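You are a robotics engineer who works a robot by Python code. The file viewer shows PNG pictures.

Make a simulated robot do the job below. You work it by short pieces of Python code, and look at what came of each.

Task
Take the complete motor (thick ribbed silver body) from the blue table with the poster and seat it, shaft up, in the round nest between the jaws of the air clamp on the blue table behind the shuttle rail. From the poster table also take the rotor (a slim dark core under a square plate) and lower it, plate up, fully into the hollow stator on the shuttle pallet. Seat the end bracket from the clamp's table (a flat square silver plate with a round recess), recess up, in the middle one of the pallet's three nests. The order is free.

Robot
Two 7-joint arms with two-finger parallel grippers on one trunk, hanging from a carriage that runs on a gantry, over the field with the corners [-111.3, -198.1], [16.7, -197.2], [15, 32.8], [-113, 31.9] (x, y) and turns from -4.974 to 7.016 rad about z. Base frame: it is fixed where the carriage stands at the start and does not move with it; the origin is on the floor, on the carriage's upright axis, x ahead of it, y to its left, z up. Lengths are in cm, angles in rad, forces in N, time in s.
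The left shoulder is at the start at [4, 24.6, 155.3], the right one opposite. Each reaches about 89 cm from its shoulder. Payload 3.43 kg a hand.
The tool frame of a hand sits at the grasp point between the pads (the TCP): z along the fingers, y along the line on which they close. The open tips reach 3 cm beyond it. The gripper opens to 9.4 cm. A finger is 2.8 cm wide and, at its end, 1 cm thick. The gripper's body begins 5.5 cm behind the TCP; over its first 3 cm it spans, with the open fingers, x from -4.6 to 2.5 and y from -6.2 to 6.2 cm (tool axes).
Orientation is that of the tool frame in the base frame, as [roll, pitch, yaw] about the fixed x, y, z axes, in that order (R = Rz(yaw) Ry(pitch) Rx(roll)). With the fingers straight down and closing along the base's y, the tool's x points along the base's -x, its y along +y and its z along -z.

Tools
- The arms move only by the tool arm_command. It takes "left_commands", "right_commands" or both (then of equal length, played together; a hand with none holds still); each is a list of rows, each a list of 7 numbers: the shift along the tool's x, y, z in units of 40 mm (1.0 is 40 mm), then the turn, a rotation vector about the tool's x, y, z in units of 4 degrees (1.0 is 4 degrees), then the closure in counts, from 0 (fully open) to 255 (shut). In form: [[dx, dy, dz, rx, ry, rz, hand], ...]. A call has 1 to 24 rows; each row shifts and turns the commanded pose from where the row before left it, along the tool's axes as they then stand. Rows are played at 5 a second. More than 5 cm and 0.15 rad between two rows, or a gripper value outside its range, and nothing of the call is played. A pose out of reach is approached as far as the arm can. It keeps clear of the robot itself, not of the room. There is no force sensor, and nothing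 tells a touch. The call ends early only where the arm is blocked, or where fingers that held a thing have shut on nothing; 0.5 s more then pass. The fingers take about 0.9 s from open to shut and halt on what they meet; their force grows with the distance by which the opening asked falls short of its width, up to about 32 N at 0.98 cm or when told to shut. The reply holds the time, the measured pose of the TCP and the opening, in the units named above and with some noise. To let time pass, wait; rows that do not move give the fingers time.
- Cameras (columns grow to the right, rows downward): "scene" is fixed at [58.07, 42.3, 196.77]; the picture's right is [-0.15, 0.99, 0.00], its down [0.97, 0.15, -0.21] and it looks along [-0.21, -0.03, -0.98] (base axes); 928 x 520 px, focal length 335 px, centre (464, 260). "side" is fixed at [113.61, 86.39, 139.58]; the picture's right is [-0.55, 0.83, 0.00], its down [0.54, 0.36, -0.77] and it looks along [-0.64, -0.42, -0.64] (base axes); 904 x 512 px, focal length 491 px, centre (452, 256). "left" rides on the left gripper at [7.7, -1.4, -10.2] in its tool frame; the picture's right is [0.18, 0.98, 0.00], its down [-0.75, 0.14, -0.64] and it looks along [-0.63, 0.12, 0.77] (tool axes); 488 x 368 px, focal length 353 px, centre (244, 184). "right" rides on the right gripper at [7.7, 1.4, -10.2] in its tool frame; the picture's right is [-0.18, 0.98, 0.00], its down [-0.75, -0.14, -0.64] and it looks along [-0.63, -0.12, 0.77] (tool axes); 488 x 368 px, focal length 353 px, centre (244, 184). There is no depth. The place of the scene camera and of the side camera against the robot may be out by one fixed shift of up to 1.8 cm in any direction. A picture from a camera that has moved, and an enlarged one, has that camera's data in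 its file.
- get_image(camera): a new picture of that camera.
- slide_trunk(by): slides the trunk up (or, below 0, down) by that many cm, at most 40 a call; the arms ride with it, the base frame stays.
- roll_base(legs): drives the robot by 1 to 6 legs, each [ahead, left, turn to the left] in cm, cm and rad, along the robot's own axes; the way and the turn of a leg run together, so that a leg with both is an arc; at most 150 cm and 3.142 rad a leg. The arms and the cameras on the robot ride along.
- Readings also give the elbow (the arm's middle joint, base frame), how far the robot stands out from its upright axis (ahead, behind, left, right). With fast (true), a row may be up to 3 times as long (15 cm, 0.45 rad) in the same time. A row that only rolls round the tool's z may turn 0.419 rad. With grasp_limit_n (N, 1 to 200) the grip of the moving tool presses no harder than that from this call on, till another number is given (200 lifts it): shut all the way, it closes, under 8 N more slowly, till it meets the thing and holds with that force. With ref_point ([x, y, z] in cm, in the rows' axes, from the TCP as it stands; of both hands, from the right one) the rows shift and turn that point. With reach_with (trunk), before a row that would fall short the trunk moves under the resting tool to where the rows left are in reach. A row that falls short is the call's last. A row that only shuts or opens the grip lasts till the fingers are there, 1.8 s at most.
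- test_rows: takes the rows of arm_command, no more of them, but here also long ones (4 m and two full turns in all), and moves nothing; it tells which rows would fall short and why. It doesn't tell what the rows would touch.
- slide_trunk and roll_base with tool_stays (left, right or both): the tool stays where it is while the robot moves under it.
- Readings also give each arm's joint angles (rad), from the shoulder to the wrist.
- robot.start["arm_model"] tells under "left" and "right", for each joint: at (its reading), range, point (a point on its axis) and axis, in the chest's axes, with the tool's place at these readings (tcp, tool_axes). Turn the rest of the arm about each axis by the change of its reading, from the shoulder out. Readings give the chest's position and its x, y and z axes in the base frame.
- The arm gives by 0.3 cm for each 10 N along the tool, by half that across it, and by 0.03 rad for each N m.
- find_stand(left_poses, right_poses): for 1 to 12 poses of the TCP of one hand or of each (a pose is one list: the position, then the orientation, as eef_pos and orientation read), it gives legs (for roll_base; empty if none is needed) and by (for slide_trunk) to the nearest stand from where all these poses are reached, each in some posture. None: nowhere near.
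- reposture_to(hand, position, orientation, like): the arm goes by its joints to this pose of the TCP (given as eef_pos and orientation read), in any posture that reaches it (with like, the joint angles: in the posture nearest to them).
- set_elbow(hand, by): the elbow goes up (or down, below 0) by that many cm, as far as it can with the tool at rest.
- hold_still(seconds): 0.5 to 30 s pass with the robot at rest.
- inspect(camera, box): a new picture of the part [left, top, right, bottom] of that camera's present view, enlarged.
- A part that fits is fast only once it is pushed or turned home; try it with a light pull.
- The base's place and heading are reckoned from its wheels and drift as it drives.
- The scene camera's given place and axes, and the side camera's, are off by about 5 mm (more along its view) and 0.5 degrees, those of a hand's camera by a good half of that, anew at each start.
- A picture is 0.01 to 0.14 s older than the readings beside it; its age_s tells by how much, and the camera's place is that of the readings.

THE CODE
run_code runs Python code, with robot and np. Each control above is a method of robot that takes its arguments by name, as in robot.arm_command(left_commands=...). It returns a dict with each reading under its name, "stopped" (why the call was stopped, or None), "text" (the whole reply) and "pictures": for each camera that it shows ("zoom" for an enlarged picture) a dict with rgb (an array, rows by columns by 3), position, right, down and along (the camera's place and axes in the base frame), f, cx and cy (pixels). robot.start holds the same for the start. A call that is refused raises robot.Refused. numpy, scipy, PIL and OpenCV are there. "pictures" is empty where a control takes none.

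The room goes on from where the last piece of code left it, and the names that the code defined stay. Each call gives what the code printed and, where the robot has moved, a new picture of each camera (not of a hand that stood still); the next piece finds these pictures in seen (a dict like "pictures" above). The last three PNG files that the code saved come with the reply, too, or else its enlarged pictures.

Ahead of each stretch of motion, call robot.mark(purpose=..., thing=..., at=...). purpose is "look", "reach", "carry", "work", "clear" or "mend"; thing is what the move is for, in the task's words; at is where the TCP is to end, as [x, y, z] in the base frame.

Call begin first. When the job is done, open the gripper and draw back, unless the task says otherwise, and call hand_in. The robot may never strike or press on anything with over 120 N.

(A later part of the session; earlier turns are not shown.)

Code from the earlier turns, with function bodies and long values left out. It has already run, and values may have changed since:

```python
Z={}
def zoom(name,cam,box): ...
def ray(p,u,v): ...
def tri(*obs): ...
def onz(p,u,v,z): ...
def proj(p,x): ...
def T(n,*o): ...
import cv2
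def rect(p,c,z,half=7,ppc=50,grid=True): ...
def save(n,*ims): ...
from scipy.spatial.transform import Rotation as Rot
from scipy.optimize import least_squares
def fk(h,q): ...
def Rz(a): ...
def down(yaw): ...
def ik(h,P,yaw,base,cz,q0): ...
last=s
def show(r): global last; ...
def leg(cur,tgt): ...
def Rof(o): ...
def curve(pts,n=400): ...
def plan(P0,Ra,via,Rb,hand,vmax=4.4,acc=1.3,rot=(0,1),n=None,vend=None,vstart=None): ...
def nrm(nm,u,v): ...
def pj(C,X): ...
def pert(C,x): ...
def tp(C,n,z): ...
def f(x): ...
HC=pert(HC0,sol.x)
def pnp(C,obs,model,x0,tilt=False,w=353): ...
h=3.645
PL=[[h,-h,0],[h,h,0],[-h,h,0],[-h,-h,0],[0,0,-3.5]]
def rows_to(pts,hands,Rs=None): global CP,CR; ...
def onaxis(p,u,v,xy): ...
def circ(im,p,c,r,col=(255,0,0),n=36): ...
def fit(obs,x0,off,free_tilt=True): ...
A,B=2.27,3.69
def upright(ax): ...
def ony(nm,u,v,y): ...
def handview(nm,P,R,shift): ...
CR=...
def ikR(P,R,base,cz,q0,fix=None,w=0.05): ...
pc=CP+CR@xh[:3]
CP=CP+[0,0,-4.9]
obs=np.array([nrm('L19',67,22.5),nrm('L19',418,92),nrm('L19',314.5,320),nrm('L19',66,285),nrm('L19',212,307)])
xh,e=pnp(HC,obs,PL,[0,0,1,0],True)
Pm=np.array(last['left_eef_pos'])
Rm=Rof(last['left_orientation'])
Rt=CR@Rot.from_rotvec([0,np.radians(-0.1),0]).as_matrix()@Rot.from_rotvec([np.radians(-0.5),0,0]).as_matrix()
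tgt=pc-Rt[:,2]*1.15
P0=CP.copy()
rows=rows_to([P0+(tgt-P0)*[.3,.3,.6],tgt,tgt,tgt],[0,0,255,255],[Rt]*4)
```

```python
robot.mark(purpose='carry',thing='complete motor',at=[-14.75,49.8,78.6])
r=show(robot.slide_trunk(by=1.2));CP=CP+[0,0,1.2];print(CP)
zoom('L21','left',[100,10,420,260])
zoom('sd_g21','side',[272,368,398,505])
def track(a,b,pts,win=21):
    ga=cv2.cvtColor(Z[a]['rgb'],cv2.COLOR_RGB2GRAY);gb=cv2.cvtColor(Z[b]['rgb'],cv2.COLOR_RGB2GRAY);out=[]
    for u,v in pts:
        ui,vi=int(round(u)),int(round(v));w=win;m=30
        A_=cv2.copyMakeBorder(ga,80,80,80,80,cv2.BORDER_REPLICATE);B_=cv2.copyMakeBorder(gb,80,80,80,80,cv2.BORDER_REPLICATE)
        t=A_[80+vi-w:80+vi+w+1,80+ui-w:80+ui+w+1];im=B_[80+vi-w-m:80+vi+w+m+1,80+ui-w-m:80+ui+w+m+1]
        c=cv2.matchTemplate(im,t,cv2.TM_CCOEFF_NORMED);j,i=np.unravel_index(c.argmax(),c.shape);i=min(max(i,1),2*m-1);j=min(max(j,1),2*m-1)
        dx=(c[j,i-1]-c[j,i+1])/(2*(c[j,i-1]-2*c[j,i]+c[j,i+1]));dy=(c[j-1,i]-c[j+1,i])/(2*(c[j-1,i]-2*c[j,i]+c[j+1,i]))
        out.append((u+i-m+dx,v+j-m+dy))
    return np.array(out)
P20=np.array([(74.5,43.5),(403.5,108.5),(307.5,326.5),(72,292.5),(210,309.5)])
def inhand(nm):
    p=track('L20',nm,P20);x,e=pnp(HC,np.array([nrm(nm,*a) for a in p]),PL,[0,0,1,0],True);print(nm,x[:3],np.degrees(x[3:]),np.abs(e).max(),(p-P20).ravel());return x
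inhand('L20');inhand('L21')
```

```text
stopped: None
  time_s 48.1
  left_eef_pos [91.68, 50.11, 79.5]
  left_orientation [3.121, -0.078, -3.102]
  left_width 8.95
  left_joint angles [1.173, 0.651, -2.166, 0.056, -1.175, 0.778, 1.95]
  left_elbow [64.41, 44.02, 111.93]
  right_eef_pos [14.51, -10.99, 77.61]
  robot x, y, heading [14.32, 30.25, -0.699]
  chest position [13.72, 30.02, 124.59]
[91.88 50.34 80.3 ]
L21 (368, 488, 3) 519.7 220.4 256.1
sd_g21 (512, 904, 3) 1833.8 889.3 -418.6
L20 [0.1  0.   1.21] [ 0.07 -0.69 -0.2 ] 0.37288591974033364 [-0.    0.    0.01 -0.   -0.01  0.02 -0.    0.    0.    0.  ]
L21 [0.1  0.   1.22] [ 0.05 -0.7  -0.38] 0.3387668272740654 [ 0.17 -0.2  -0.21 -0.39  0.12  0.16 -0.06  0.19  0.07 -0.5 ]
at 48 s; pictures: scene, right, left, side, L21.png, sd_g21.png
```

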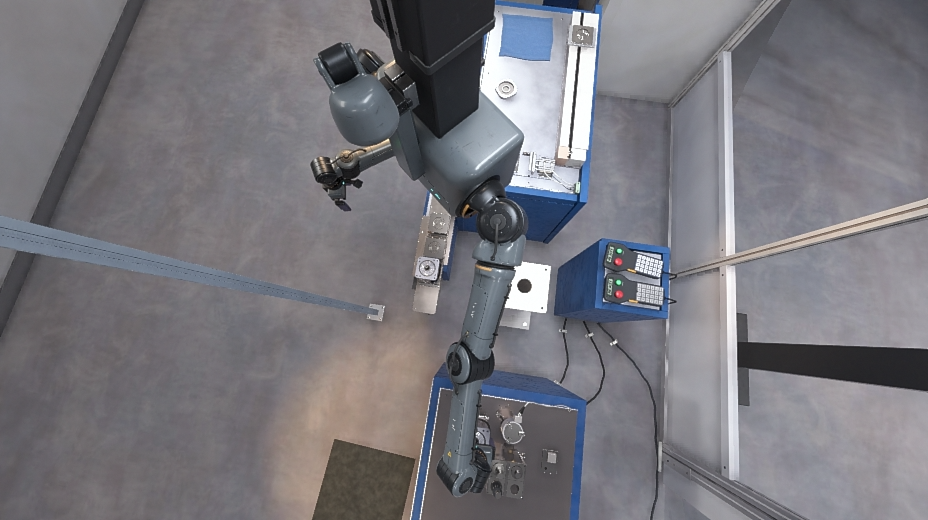

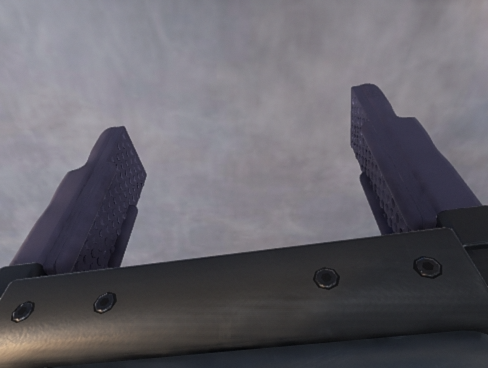

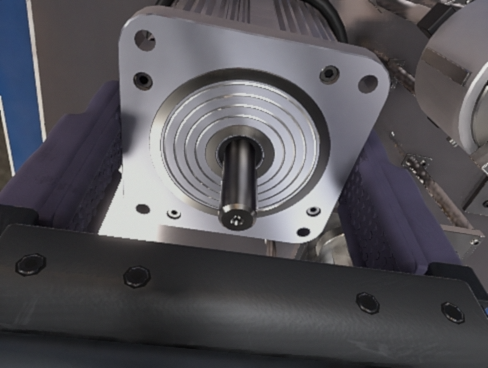

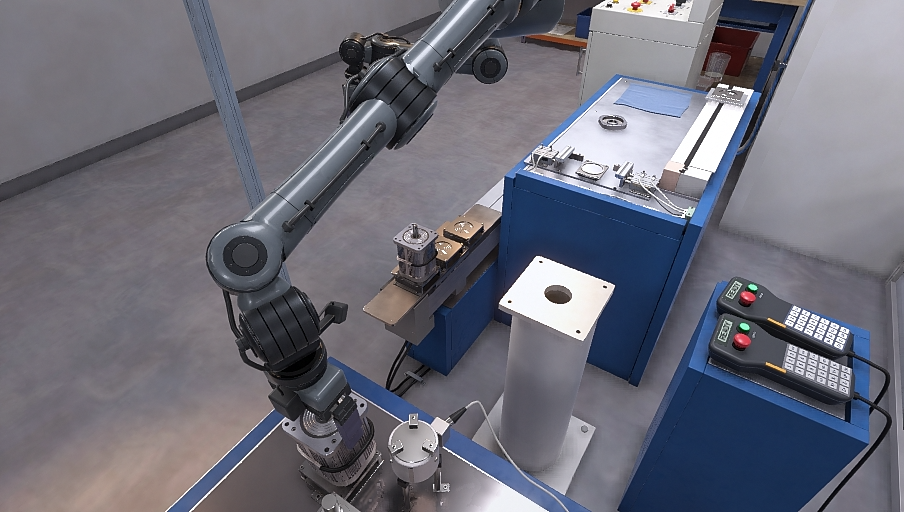

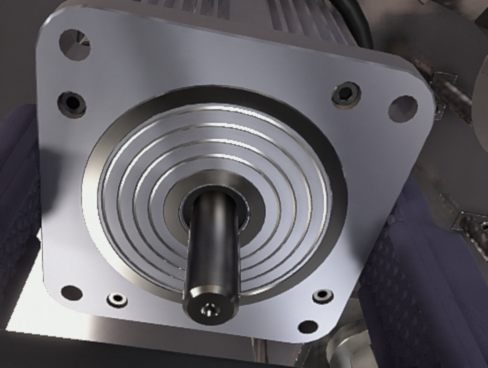

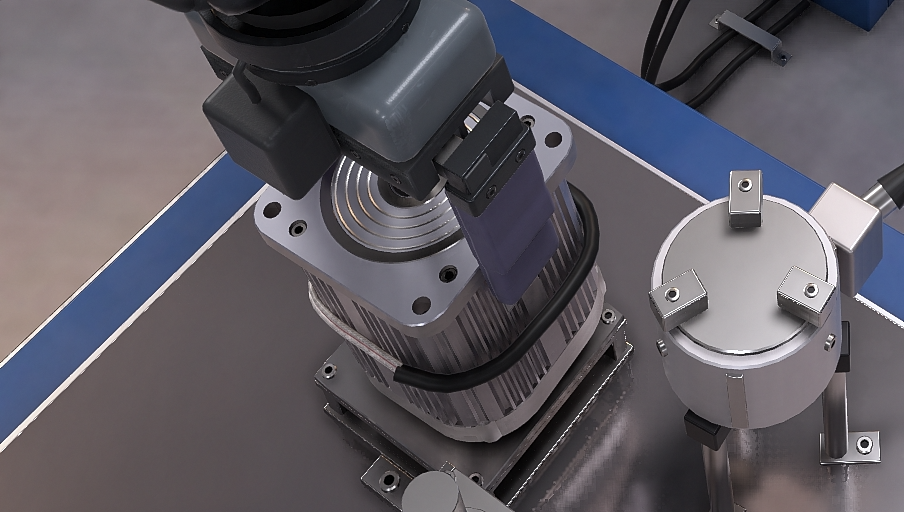

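```python
Rin=Rot.from_rotvec(np.radians([-0.6,-0.28,0])).as_matrix()
Rt=down(np.pi/2+0.008-1.40)@Rin.T;tgt=np.array([91.1,50.45,81.3])
rows,tr=plan(CP,CR,[CP+[-.1,0,.7],tgt],Rt,255,n=10,vmax=3,acc=1)
t=robot.test_rows(left_commands=rows)['text'];print(t)
if t.startswith('every'):
    r=show(robot.arm_command(left_commands=rows));CP,CR=tgt,Rt;print(CP,Rot.from_matrix(CR).as_euler('xyz').tolist())
    zoom('L22','left',[100,10,420,260])
    zoom('sd_g22','side',[272,368,398,505]);inhand('L22')
```

```text
every row is in reach
stopped: None
  time_s 51.8
  left_eef_pos [91.25, 50.37, 81.32]
  left_orientation [-3.132, -0.006, -2.965]
  left_width 8.95
  left_joint angles [1.262, 1.054, -1.705, 0.744, -1.178, 0.197, 2.183]
  left_elbow [64.95, 55.72, 118.22]
  right_eef_pos [14.42, -11.13, 77.58]
  robot x, y, heading [14.32, 30.25, -0.699]
  chest position [13.72, 30.01, 124.61]
[91.1  50.45 81.3 ] [-3.131120594714933, -0.004886832586728174, -2.9628219146789365]
L22 (368, 488, 3) 519.7 220.4 256.1
sd_g22 (512, 904, 3) 1833.8 889.3 -418.6
L22 [0.1  0.01 1.23] [ 0.03 -0.63 -0.42] 0.3514871245360889 [ 0.26 -0.24 -0.37 -0.77  0.13 -0.07  0.14 -0.1   0.57 -1.1 ]
at 52 s; pictures: scene, left, side, L22.png, sd_g22.png
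```

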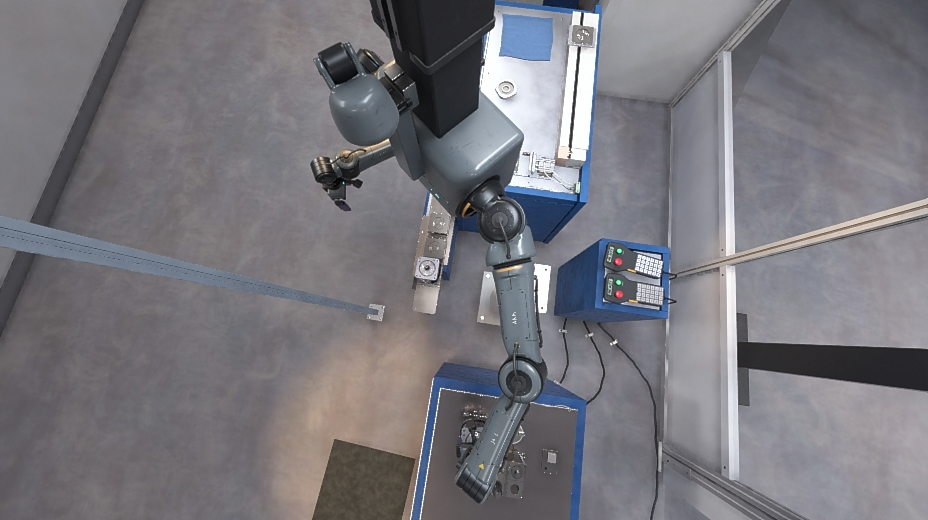

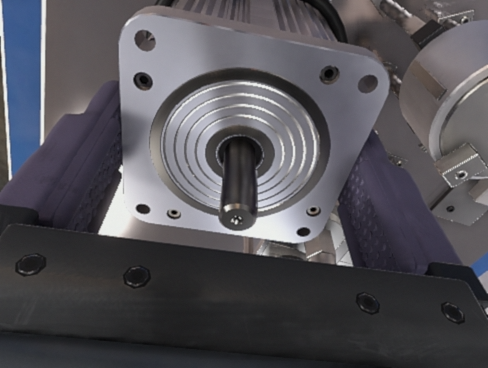

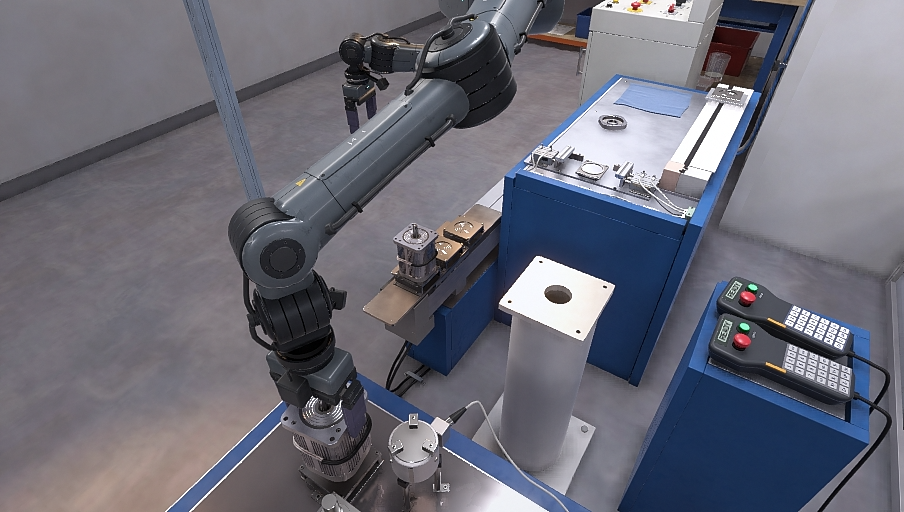

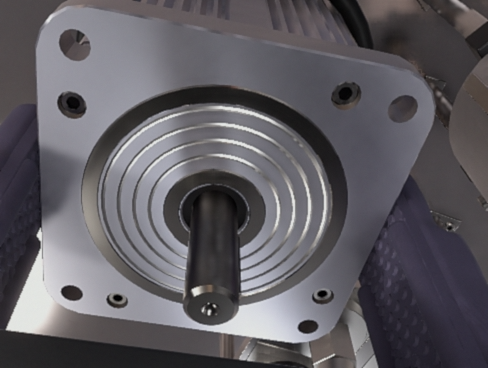

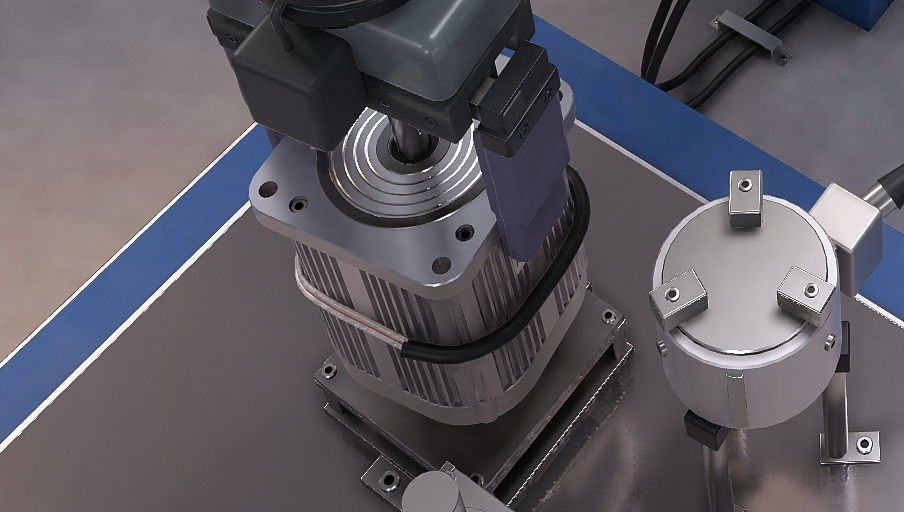

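```python
robot.mark(purpose='carry',thing='complete motor',at=[-14.75,49.8,78.6])
r=show(robot.slide_trunk(by=13));CP=CP+[0,0,13]
zoom('L23','left',[100,10,420,260]);xh=inhand('L23')
B1=np.array([14.03,30.05,-0.70]);rel=Rz(-B1[2])@(np.array([91.2,50.4,0])-[B1[0],B1[1],0])
B3=np.r_[(np.array([-14.75,49.8,0])-Rz(0.70)@rel)[:2],0.70];L=leg(B1,B3);print(B3,L)
if not r['stopped'] and abs(xh[2]-1.23)<0.08:
    r=show(robot.roll_base(legs=[L]))
    CP=Rz(1.4)@(CP-[B1[0],B1[1],0])+[B3[0],B3[1],0];CR=Rz(1.4)@CR;print(CP,Rot.from_matrix(CR).as_euler('xyz').tolist())
    zoom('L24','left',[100,10,420,260]);xh=inhand('L24')
```

```text
stopped: None
  time_s 54.0
  left_eef_pos [91.18, 50.45, 94.19]
  left_orientation [-3.133, -0.007, -2.967]
  left_width 8.95
  left_joint angles [1.265, 1.056, -1.717, 0.747, -1.173, 0.202, 2.187]
  left_elbow [64.98, 55.61, 131.25]
  right_eef_pos [14.32, -11.1, 90.54]
  robot x, y, heading [14.31, 30.25, -0.699]
  chest position [13.79, 29.98, 137.34]
L23 (368, 488, 3) 519.7 220.4 256.1
L23 [0.19 0.05 1.42] [-1.3   1.1   4.51] 8.004964980202601 [  0.25  -0.24  -0.23  -0.53  15.35 -29.43   0.16  -0.15   0.48  -1.07]
[ -7.81 -29.71   0.7 ] [-23.733784389252875, -64.9302118577617, 1.4]
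at 54 s; pictures: scene, right, left, side, L23.png
```

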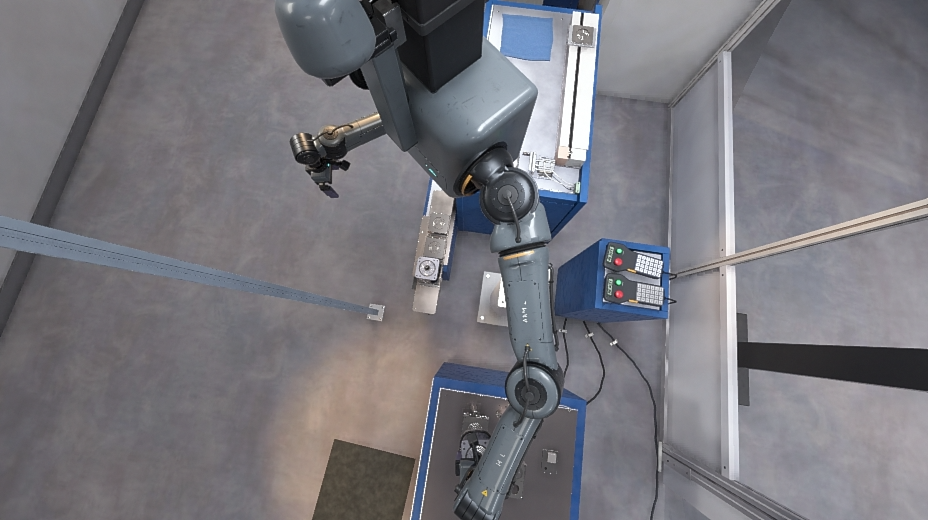

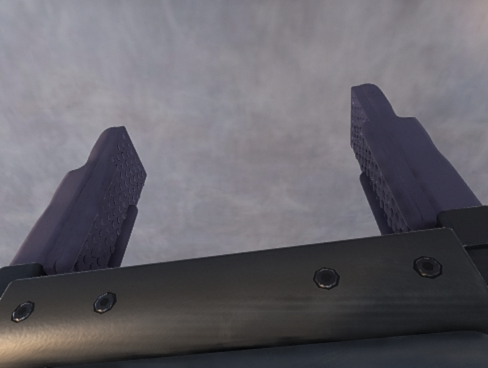

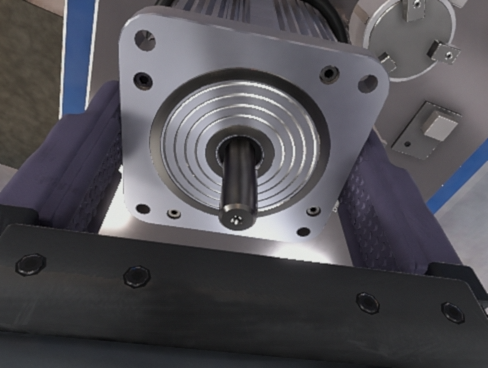

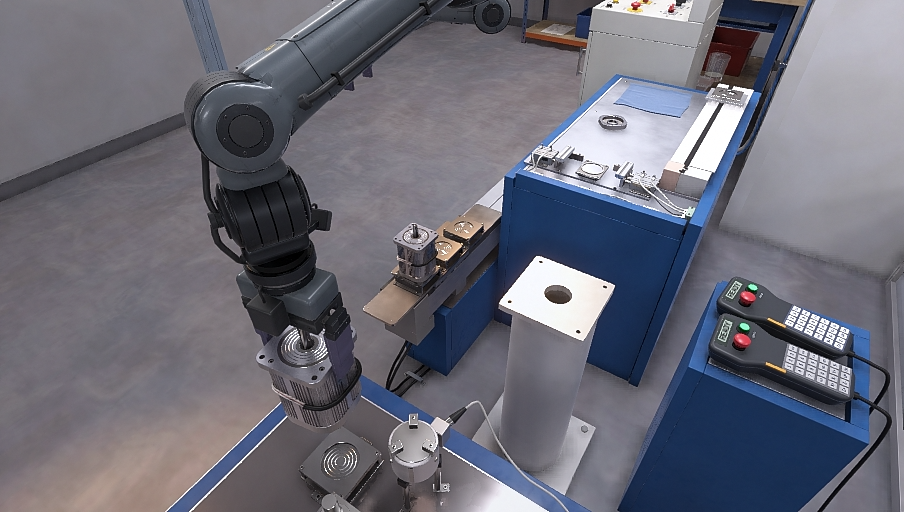

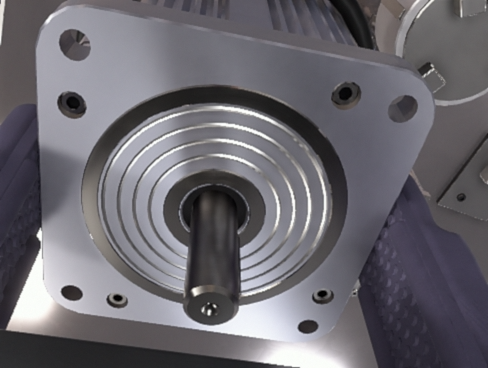

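```python
def inhand(nm):
    p=track('L23',nm,P20+[(.25,-.24),(-.23,-.53),(.13,-.07),(.16,-.15),(.48,-1.07)],14);x,e=pnp(HC,np.array([nrm(nm,*a) for a in p]),PL,[0,0,1,0],True);print(nm,x[:3],np.degrees(x[3:]),np.abs(e).max(),(p-P20).ravel());return x
zoom('sd_n0','side',[565,150,621,190])
r=show(robot.roll_base(legs=[L]))
CP=Rz(1.4)@(CP-[B1[0],B1[1],0])+[B3[0],B3[1],0];CR=Rz(1.4)@CR;print(CP,Rot.from_matrix(CR).as_euler('xyz').tolist())
zoom('L24','left',[100,10,420,260]);xh=inhand('L24')
zoom('sd_n1','side',[565,150,621,190])
zoom('sc_n1','scene',[490,146,530,178])
```

```text
sd_n0 (512, 904, 3) 6280.7 -1352.8 1356.8
stopped: None
  time_s 58.0
  left_eef_pos [-15.94, 48.82, 94.49]
  left_orientation [-3.131, -0.002, -1.545]
  left_width 8.95
  left_joint angles [1.267, 1.056, -1.716, 0.747, -1.173, 0.201, 2.189]
  left_elbow [-25.2, 23.62, 131.21]
  right_eef_pos [33.61, -36.15, 90.63]
  robot x, y, heading [-7.36, -30.69, 0.72]
  chest position [-7.19, -30.64, 137.42]
[-14.82  49.71  94.3 ] [-3.1311205947149325, -0.004886832586728174, -1.5628219146789366]
L24 (368, 488, 3) 519.7 220.4 256.1
L24 [0.1  0.01 1.25] [ 0.12 -0.56 -0.58] 0.4226985123800211 [ 0.39 -0.11  0.09 -0.34 -0.17 -0.04  0.1  -0.21  1.24 -2.57]
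sd_n1 (512, 904, 3) 6280.7 -1352.8 1356.8
sc_n1 (520, 928, 3) 5354.8 -272.0 1828.0
at 58 s; pictures: scene, right, left, side, L24.png, sd_n1.png, sc_n1.png
```

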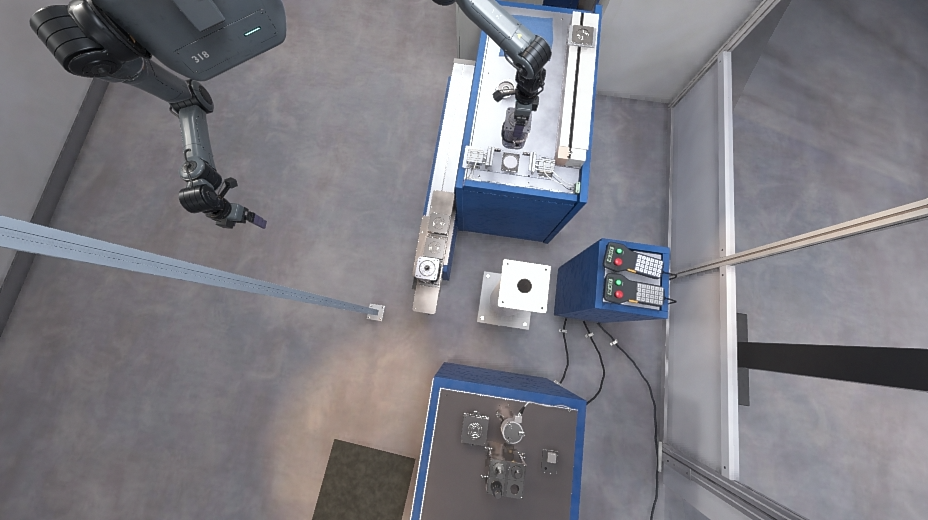

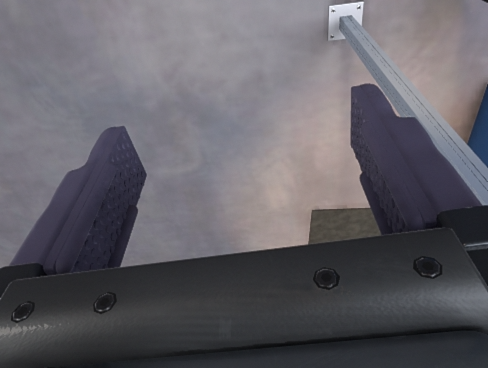

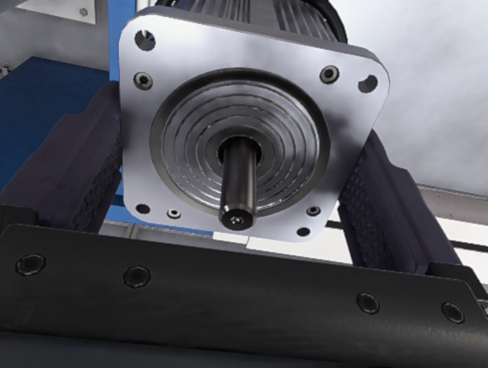

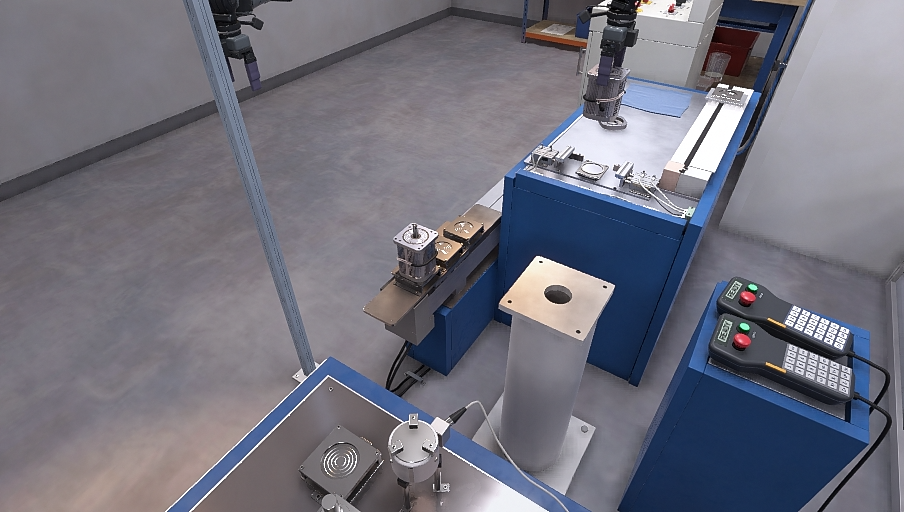

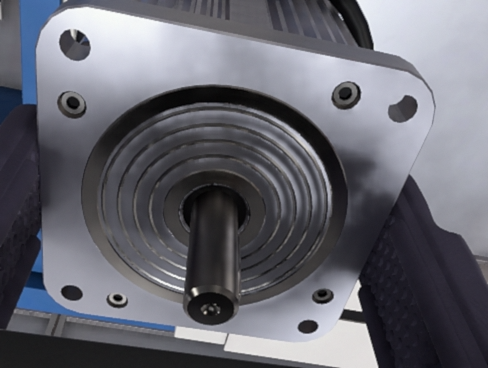

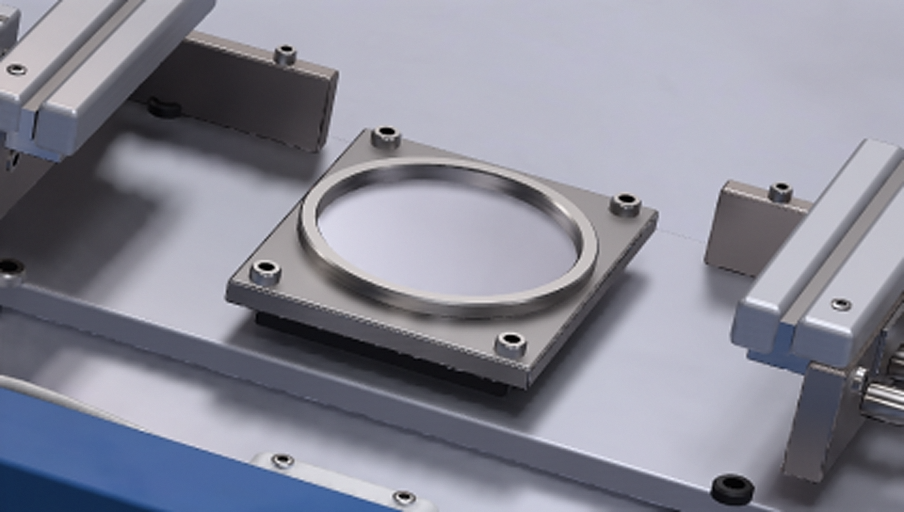

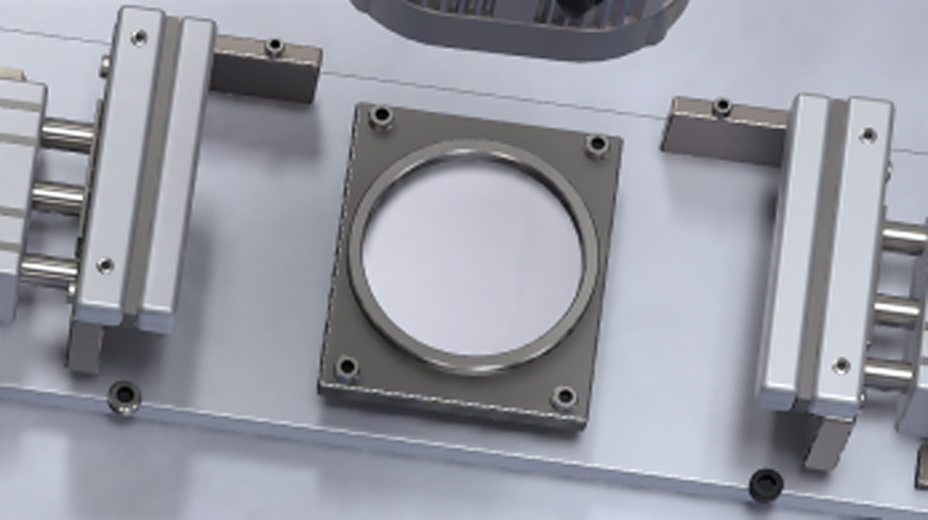

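```python
ring=T('ring',('sc_n1',473.5,254.5),('sd_n1',449,230.5))
sc=[T('s',('sc_n1',381.5,114),('sd_n1',386,132)),T('s',('sc_n1',598,143.5),('sd_n1',626,199)),T('s',('sc_n1',565,395.5),('sd_n1',511,338.5)),T('s',('sc_n1',346.5,366),('sd_n1',265,267))]
print(np.mean(sc,0))
T('stop',('sc_n1',275,44),('sd_n1',286,50));T('stop',('sc_n1',722.5,104.5),('sd_n1',781,187))
zoom('sd_m24','side',[570,55,640,130])
zoom('sc_m24','scene',[492,100,542,152])
save('a',rect('sc_n1',ring[:2],ring[2],6,60),rect('sd_n1',ring[:2],ring[2],6,60))
```

```text
ring [-14.12  50.87  67.25] [0.09, 0.09]
s [-17.82  47.93  67.17] [0.11, 0.11]
s [-17.83  53.72  67.21] [0.1, 0.1]
s [-10.53  53.74  67.16] [0.1, 0.1]
s [-10.49  47.96  67.13] [0.11, 0.11]
[-14.16  50.84  67.17]
stop [-19.    44.85  67.85] [0.11, 0.11]
stop [-19.06  56.77  67.9 ] [0.1, 0.1]
sd_m24 (512, 904, 3) 3349.7 -592.5 1372.2
sc_m24 (520, 928, 3) 3346.8 -66.0 1600.0
at 58 s; pictures: sd_m24.png, sc_m24.png, a.png
```

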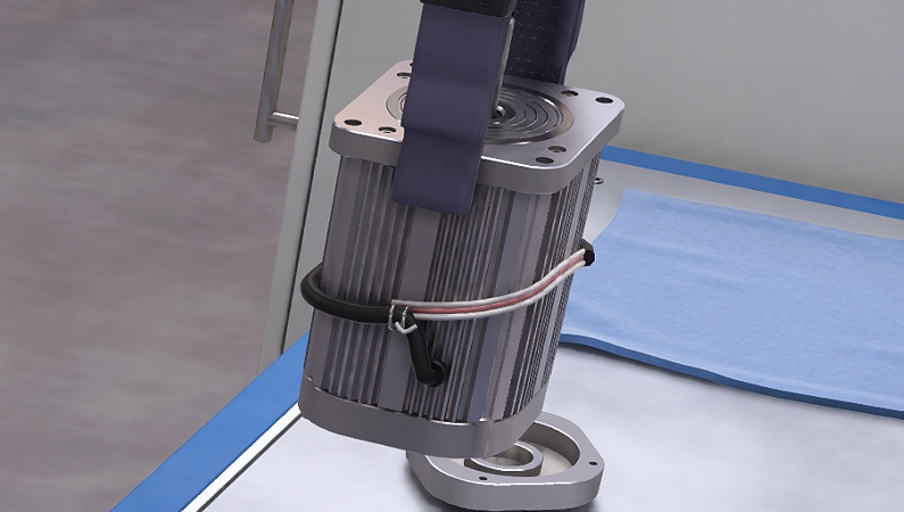

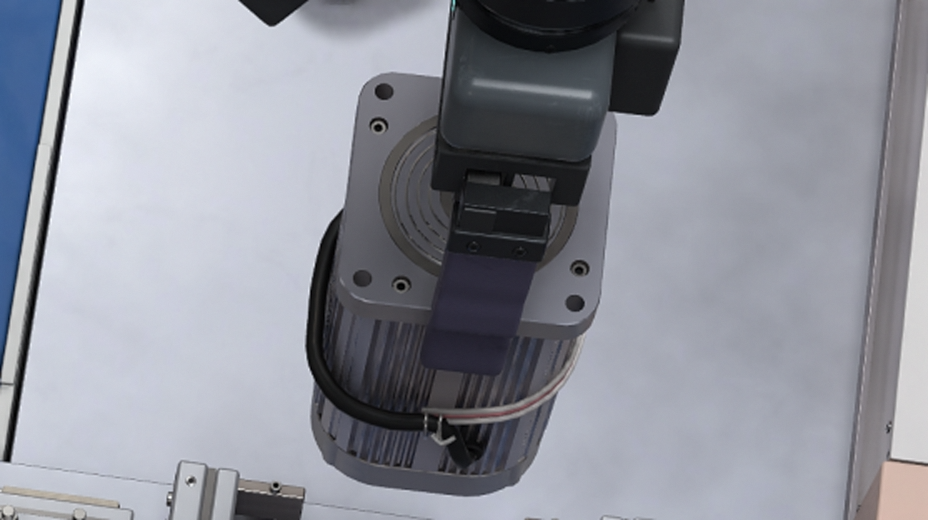

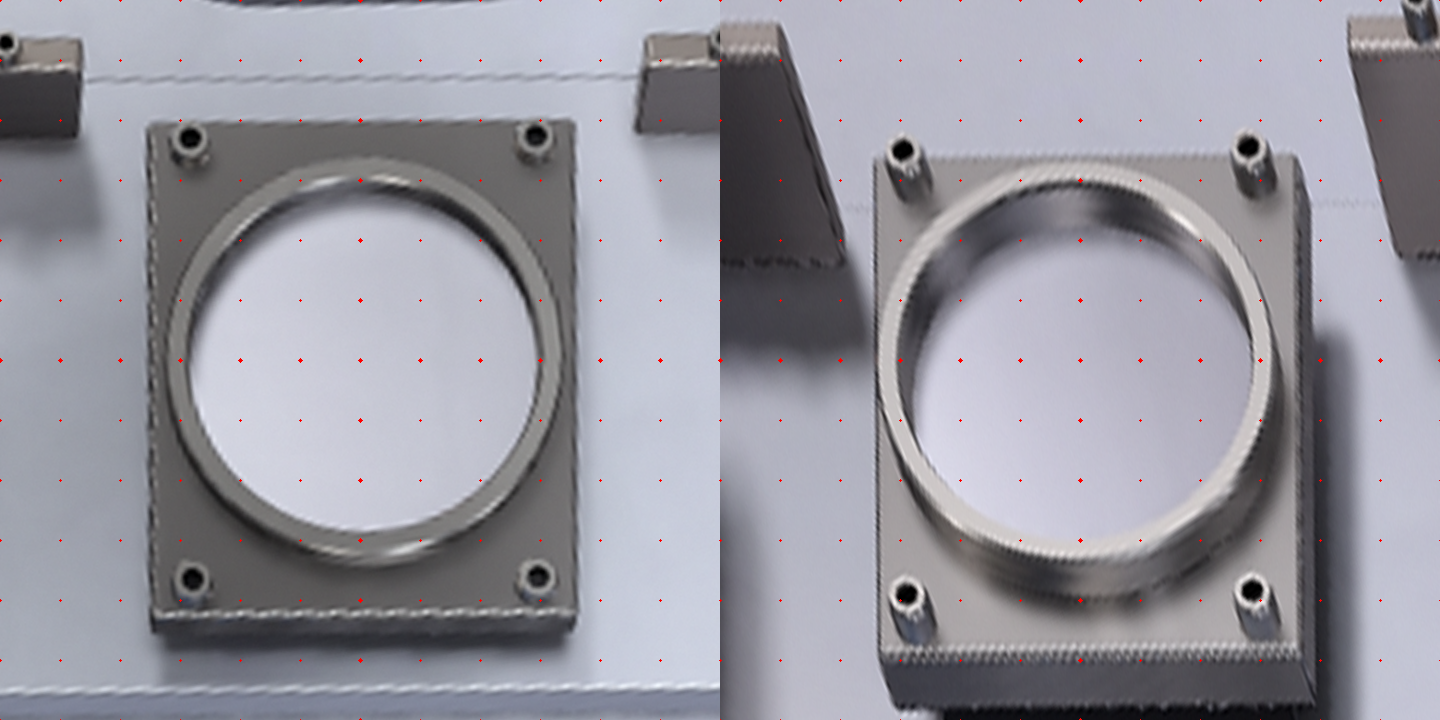

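```python
o1,d1=ray(Z['sc_n1'],473.5,254.5);o2,d2=ray(Z['sd_n1'],449,230.5);lat=np.cross(d1,d2);lat/=np.linalg.norm(lat);lat*=np.sign(lat[1]);print(lat)
off2={'sc':lat*0.1,'sd':-lat*0.1}
RING=np.array([-14.15,50.85,67.25])
mo=[('sc_m24',383.5,91.5,(-h,-h,0)),('sc_m24',362,278,(h,-h,0)),('sc_m24',575,302.5,(h,h,0)),('sc_m24',379,125.5,(-A,-B,0)),('sc_m24',401,285,(B,-A,0)),('sc_m24',580,268.5,(A,B,0)),
('sd_m24',353,122.5,(h,-h,0)),('sd_m24',544.5,160,(h,h,0)),('sd_m24',604,100.5,(-h,h,0)),('sd_m24',387.5,129.5,(B,-A,0)),('sd_m24',558,148.5,(A,B,0)),('sd_m24',569.5,93,(-B,A,0))]
x1,e=fit(mo,[-14,51,95,0],off2);print('motor',x1[:3],np.degrees(x1[3:]),e)
zseat=RING[2]+11.85;dz=zseat+0.3+1.6-x1[2];print(dz)
assert -15<dz<-12 and np.abs(x1[:2]-RING[:2]).max()<2.5
robot.mark(purpose='carry',thing='complete motor',at=[-14.75,49.8,78.6])
r=show(robot.slide_trunk(by=float(dz)))
zoom('sd_m25','side',[562,108,632,183])
zoom('sc_m25','scene',[488,124,538,176])
```

```text
[-0.4   0.87  0.28]
motor [-14.69  49.72  94.83] [ 1.34  0.19 -0.06] [ 0.19 -0.61 -0.35  0.57  0.43  0.81 -0.64  0.19  0.67 -0.47  0.44 -0.79 -0.51 -0.14 -0.12 -0.2   0.63  0.02  0.01  0.12 -0.62 -0.01 -0.22  0.45
  0.   -0.  ]
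-13.834799548260222
stopped: None
  time_s 60.2
  left_eef_pos [-15.92, 48.75, 80.61]
  left_orientation [-3.133, -0.004, -1.545]
  left_width 8.95
  left_joint angles [1.241, 1.052, -1.656, 0.728, -1.194, 0.173, 2.162]
  left_elbow [-25.05, 23.81, 117.07]
  right_eef_pos [33.49, -36.44, 76.85]
  robot x, y, heading [-7.35, -30.73, 0.72]
  chest position [-7.03, -30.72, 123.64]
sd_m25 (512, 904, 3) 3349.7 -537.9 1010.3
sc_m25 (520, 928, 3) 3346.8 -26.0 1360.0
at 60 s; pictures: scene, right, left, side, sd_m25.png, sc_m25.png
```

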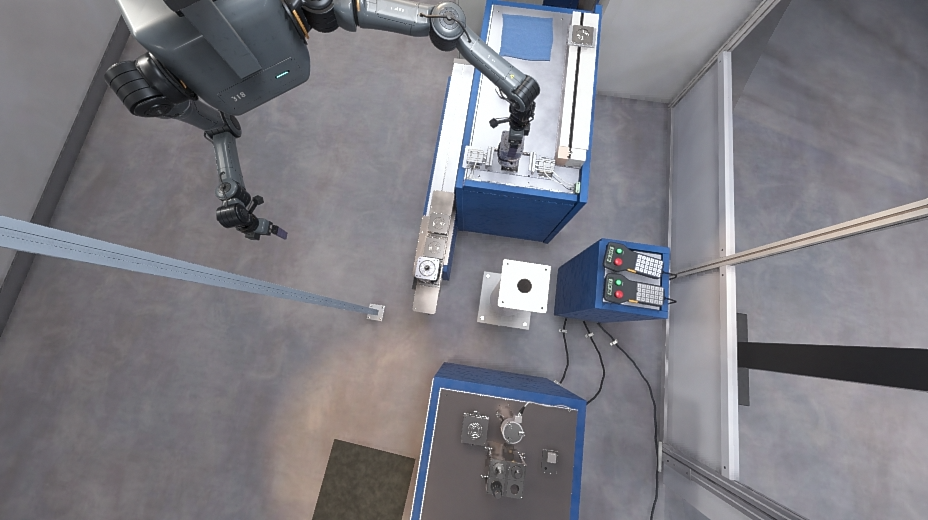

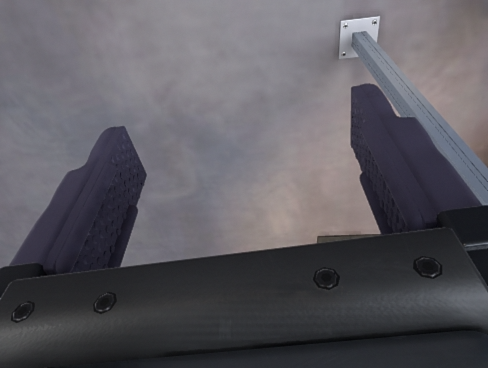

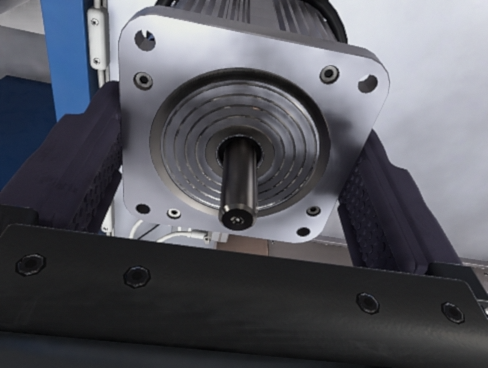

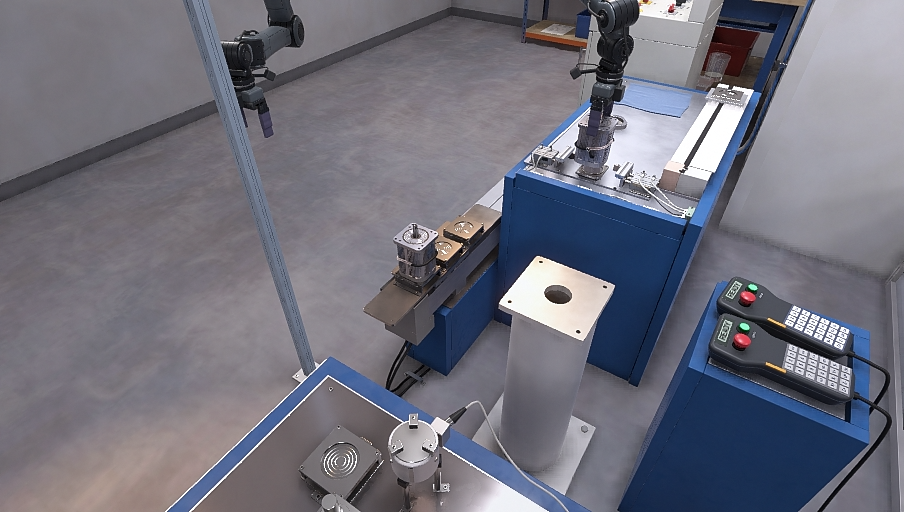

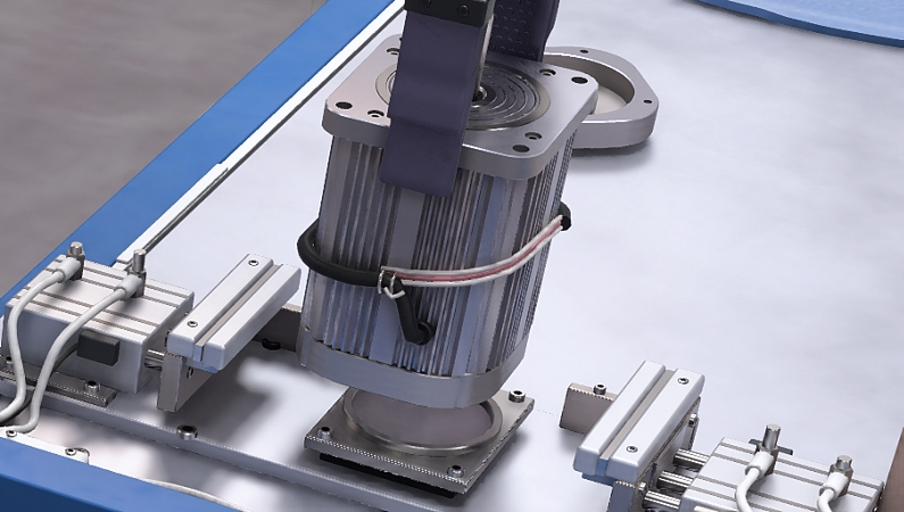

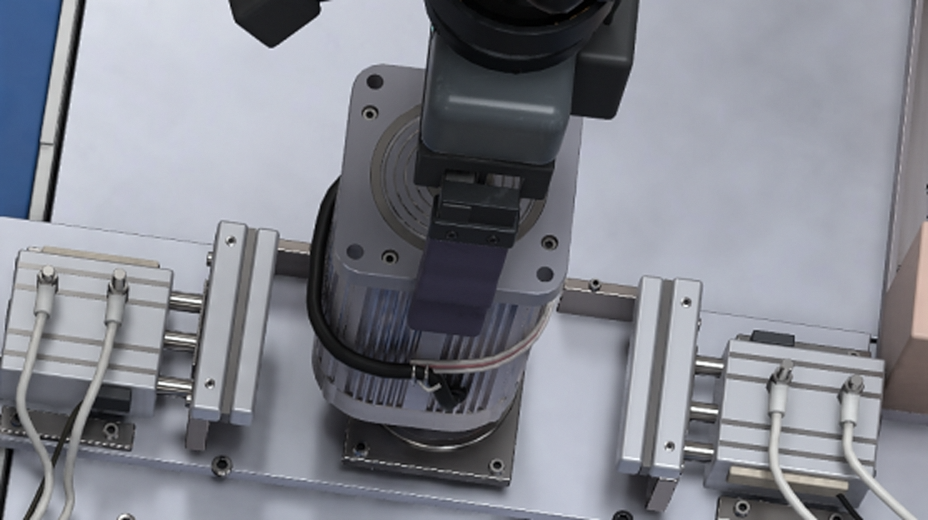

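```python
MP=[(-h,-h,0),(h,-h,0),(h,h,0),(-A,-B,0),(B,-A,0),(A,B,0),(h,-h,0),(h,h,0),(-h,h,0),(B,-A,0),(A,B,0),(-B,A,0)]
psc=[(375,81.5),(355,252),(545,274),(370,113),(390,258),(549.5,242.5)];psd=[(344,106),(521,148),(579.5,80),(375.5,114),(534.5,135.5),(548,72)]
def fitm(k,psc,psd):
    mo=[('sc_m%d'%k,u,v,m) for (u,v),m in zip(psc,MP[:6])]+[('sd_m%d'%k,u,v,m) for (u,v),m in zip(psd,MP[6:])]
    x,e=fit(mo,[-14,51,80,0],off2);print('motor',x[:3],np.degrees(x[3:]),e);return x
x2=fitm(25,psc,psd)
def rsq(w,r,n=10):
    pts=[]
    for k in range(4):
        c=Rz(k*np.pi/2)@[w-r,w-r,0]
        for t in np.linspace(0,np.pi/2,n):pts.append(c+r*np.array([np.cos(t+k*np.pi/2),np.sin(t+k*np.pi/2),0]))
        for u in np.linspace(-.8,.8,5):pts.append(Rz(k*np.pi/2)@[w,u*(w-r),0])
    return np.array(pts)
def over(nm,X,box,o,sc=4):
    l,t,r_,b=box;im=cv2.resize(Z[nm]['rgb'][t:b,l:r_],None,fx=sc,fy=sc,interpolation=cv2.INTER_CUBIC)
    for u,v in proj(nm,X+o[nm[:2]]):cv2.circle(im,(int((u-l)*sc),int((v-t)*sc)),2,(255,0,0),-1)
    return im
Rr=Rot.from_rotvec([0,0.003,0]).as_matrix()@Rz(x2[3])
X=np.vstack([rsq(4.375,2.9)+[0,0,-11.85],rsq(4.5,1.1)])@Rr.T+x2[:3]
save('a',over('sd_m25',X,(280,20,610,440),off2,3),over('sc_m25',X,(290,40,600,460),off2,3))
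```

```text
motor [-14.77  49.64  81.05] [1.32 0.35 0.15] [-0.06 -0.21 -0.47  0.23  0.52  0.46 -0.05  0.07  0.31 -0.44  0.67 -0.46 -0.49 -0.07 -0.07  0.17  0.61  0.07  0.37  0.15 -0.86 -0.23 -0.56  0.11
  0.    0.  ]
at 60 s; pictures: a.png
```

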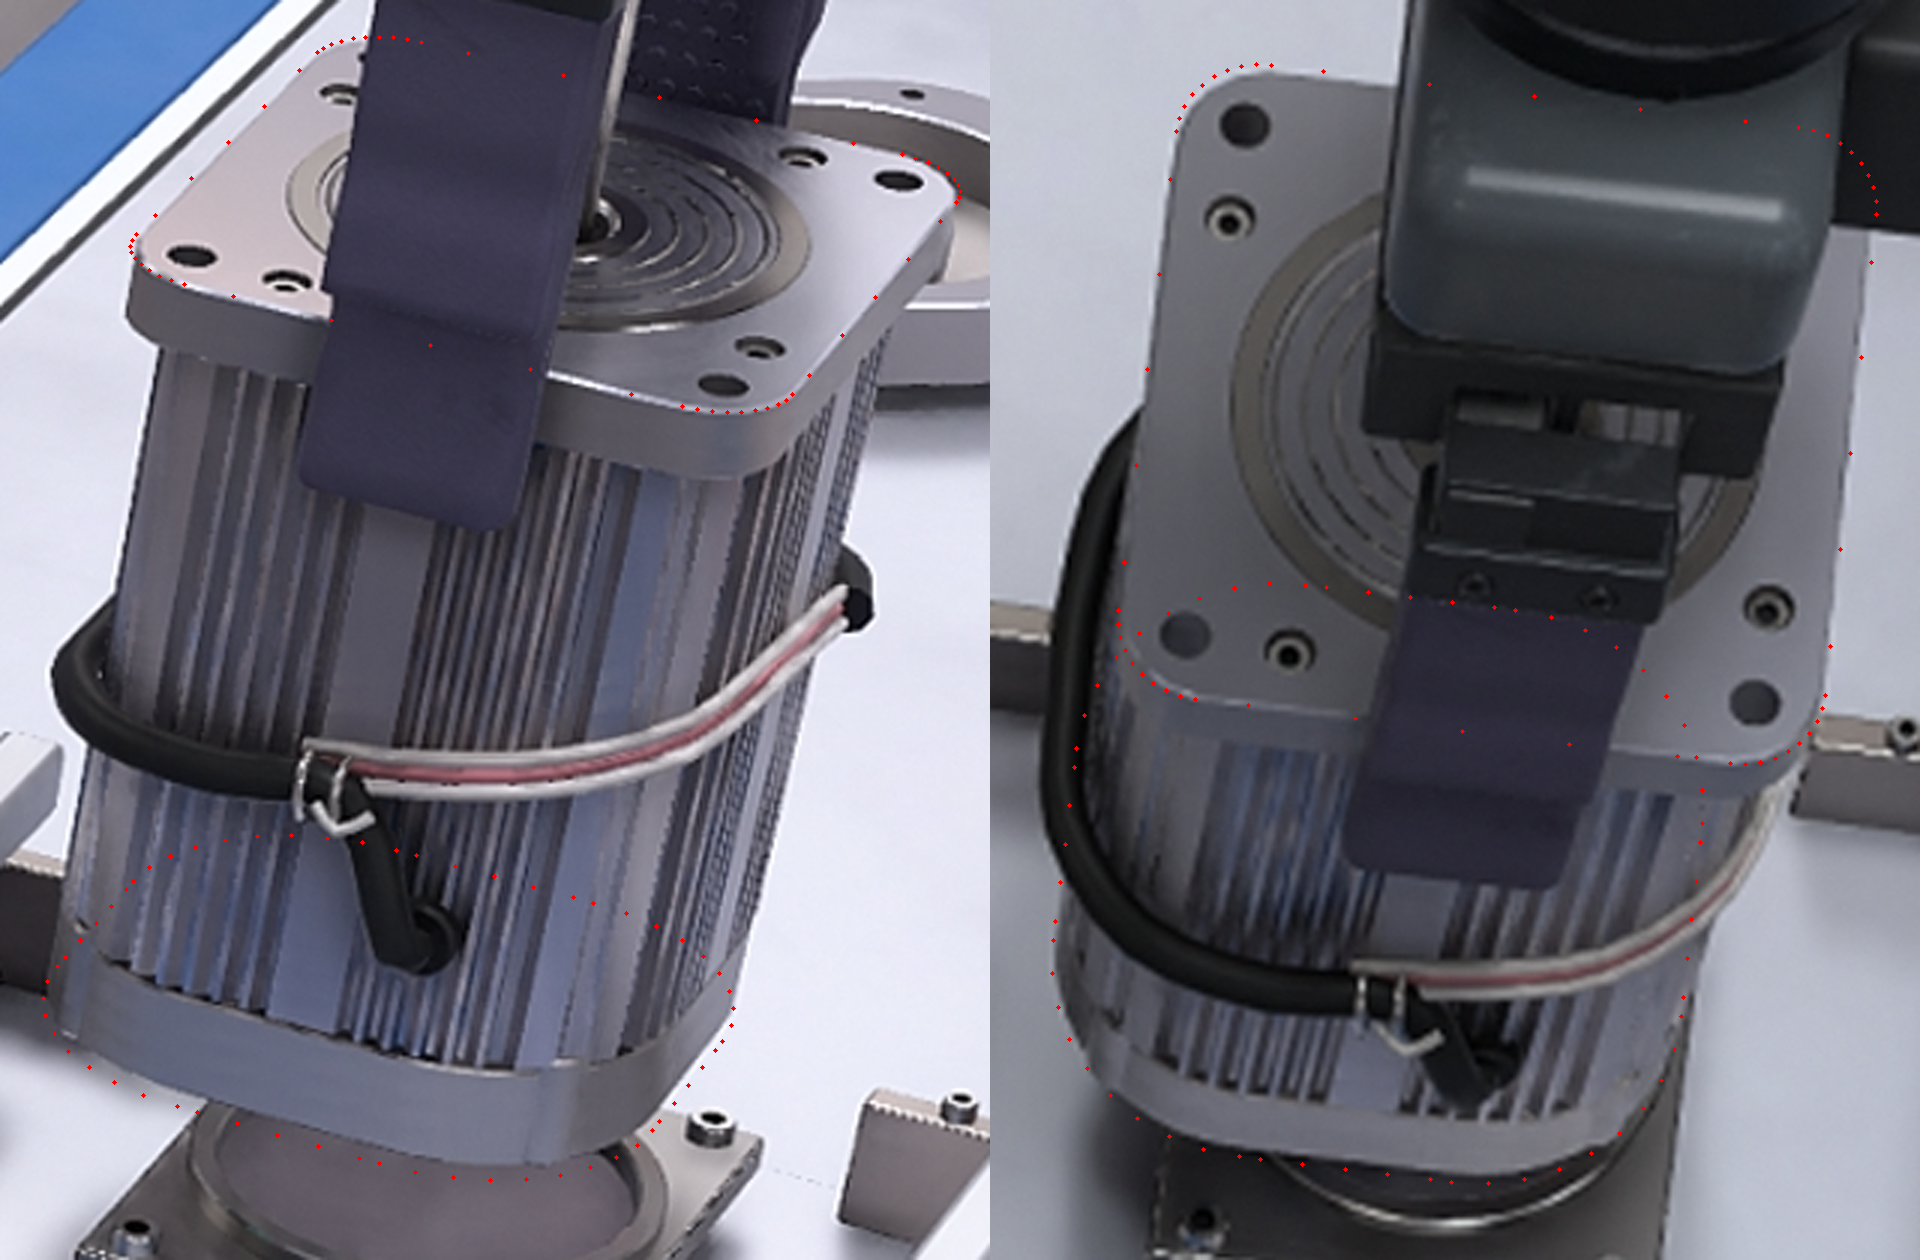

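```python
esd=np.array([(80,1042),(140,1073),(210,1098),(300,1122),(400,1148),(470,1162),(580,1156),(620,1138),(660,1103),(700,1060),(730,1018)])/3+[280,20]
esc=(np.array([(1068,1030),(1130,1112),(1200,1138),(1280,1152),(1400,1166),(1480,1173),(1540,1165),(1585,1148),(1650,1080)])-[990,0])/3+[290,40]
def sdf(p,w,r):
    q=np.abs(p[:2])-(w-r);return np.linalg.norm(np.maximum(q,0))+min(max(q),0)-r
for w in (4.3,4.35,4.4):
    def g(x):
        return [sdf(Rz(-x2[3])@(onz(nm,u,v,x[2]+off2[nm[:2]][2])-off2[nm[:2]]-x[:3]),w,x[3]) for nm,E in (('sd_m25',esd),('sc_m25',esc)) for u,v in E]
    r_=least_squares(g,[x2[0],x2[1],x2[2]-11.6,2.9]);print(w,r_.x[:3]-x2[:3],r_.x[3],np.abs(r_.fun).max())
```

```text
4.3 [  0.    -0.01 -11.59] 2.683514403394304 0.09870497272677747
4.35 [ -0.04  -0.04 -11.59] 2.7784336035562744 0.09041290319882567
4.4 [ -0.08  -0.06 -11.59] 2.870458812310974 0.08158897778700558
at 60 s; pictures: none, as the robot has not moved
```

```python
B3=np.array([-7.1,-30.7,0.72]);q=np.array(last['left_joint angles'])
t,R,_=fk('left',q);P=Rz(.72)@t+[B3[0],B3[1],123.6];R=Rz(.72)@R;print(P)
for d in ([.65,1.24,0],[.65,1.24,-1.3],[.65,1.24,-2.5]):
    print(d,*ikR(P+d,Rz(-.017)@R,B3,123.6,q))
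CP=np.array([-15.93,48.78,80.6]);CR=Rz(0.018)@CR;print(Rot.from_matrix(CR).as_euler('xyz').tolist())
```

```text
[-15.69  48.98  80.63]
[0.65, 1.24, 0] [ 1.26  0.96 -1.72  0.56 -1.2   0.25  2.09] 0.00016182824505037315 [-21.8   23.69 116.49]
[0.65, 1.24, -1.3] [ 1.24  0.92 -1.75  0.51 -1.16  0.29  2.09] 0.0002502966124917524 [-20.83  23.53 115.66]
[0.65, 1.24, -2.5] [ 1.22  0.89 -1.8   0.46 -1.13  0.34  2.1 ] 0.00038132285323982674 [-19.84  23.33 114.86]
[-3.1311205947149325, -0.004886832586728174, -1.5448219146789368]
at 60 s; pictures: none, as the robot has not moved
```

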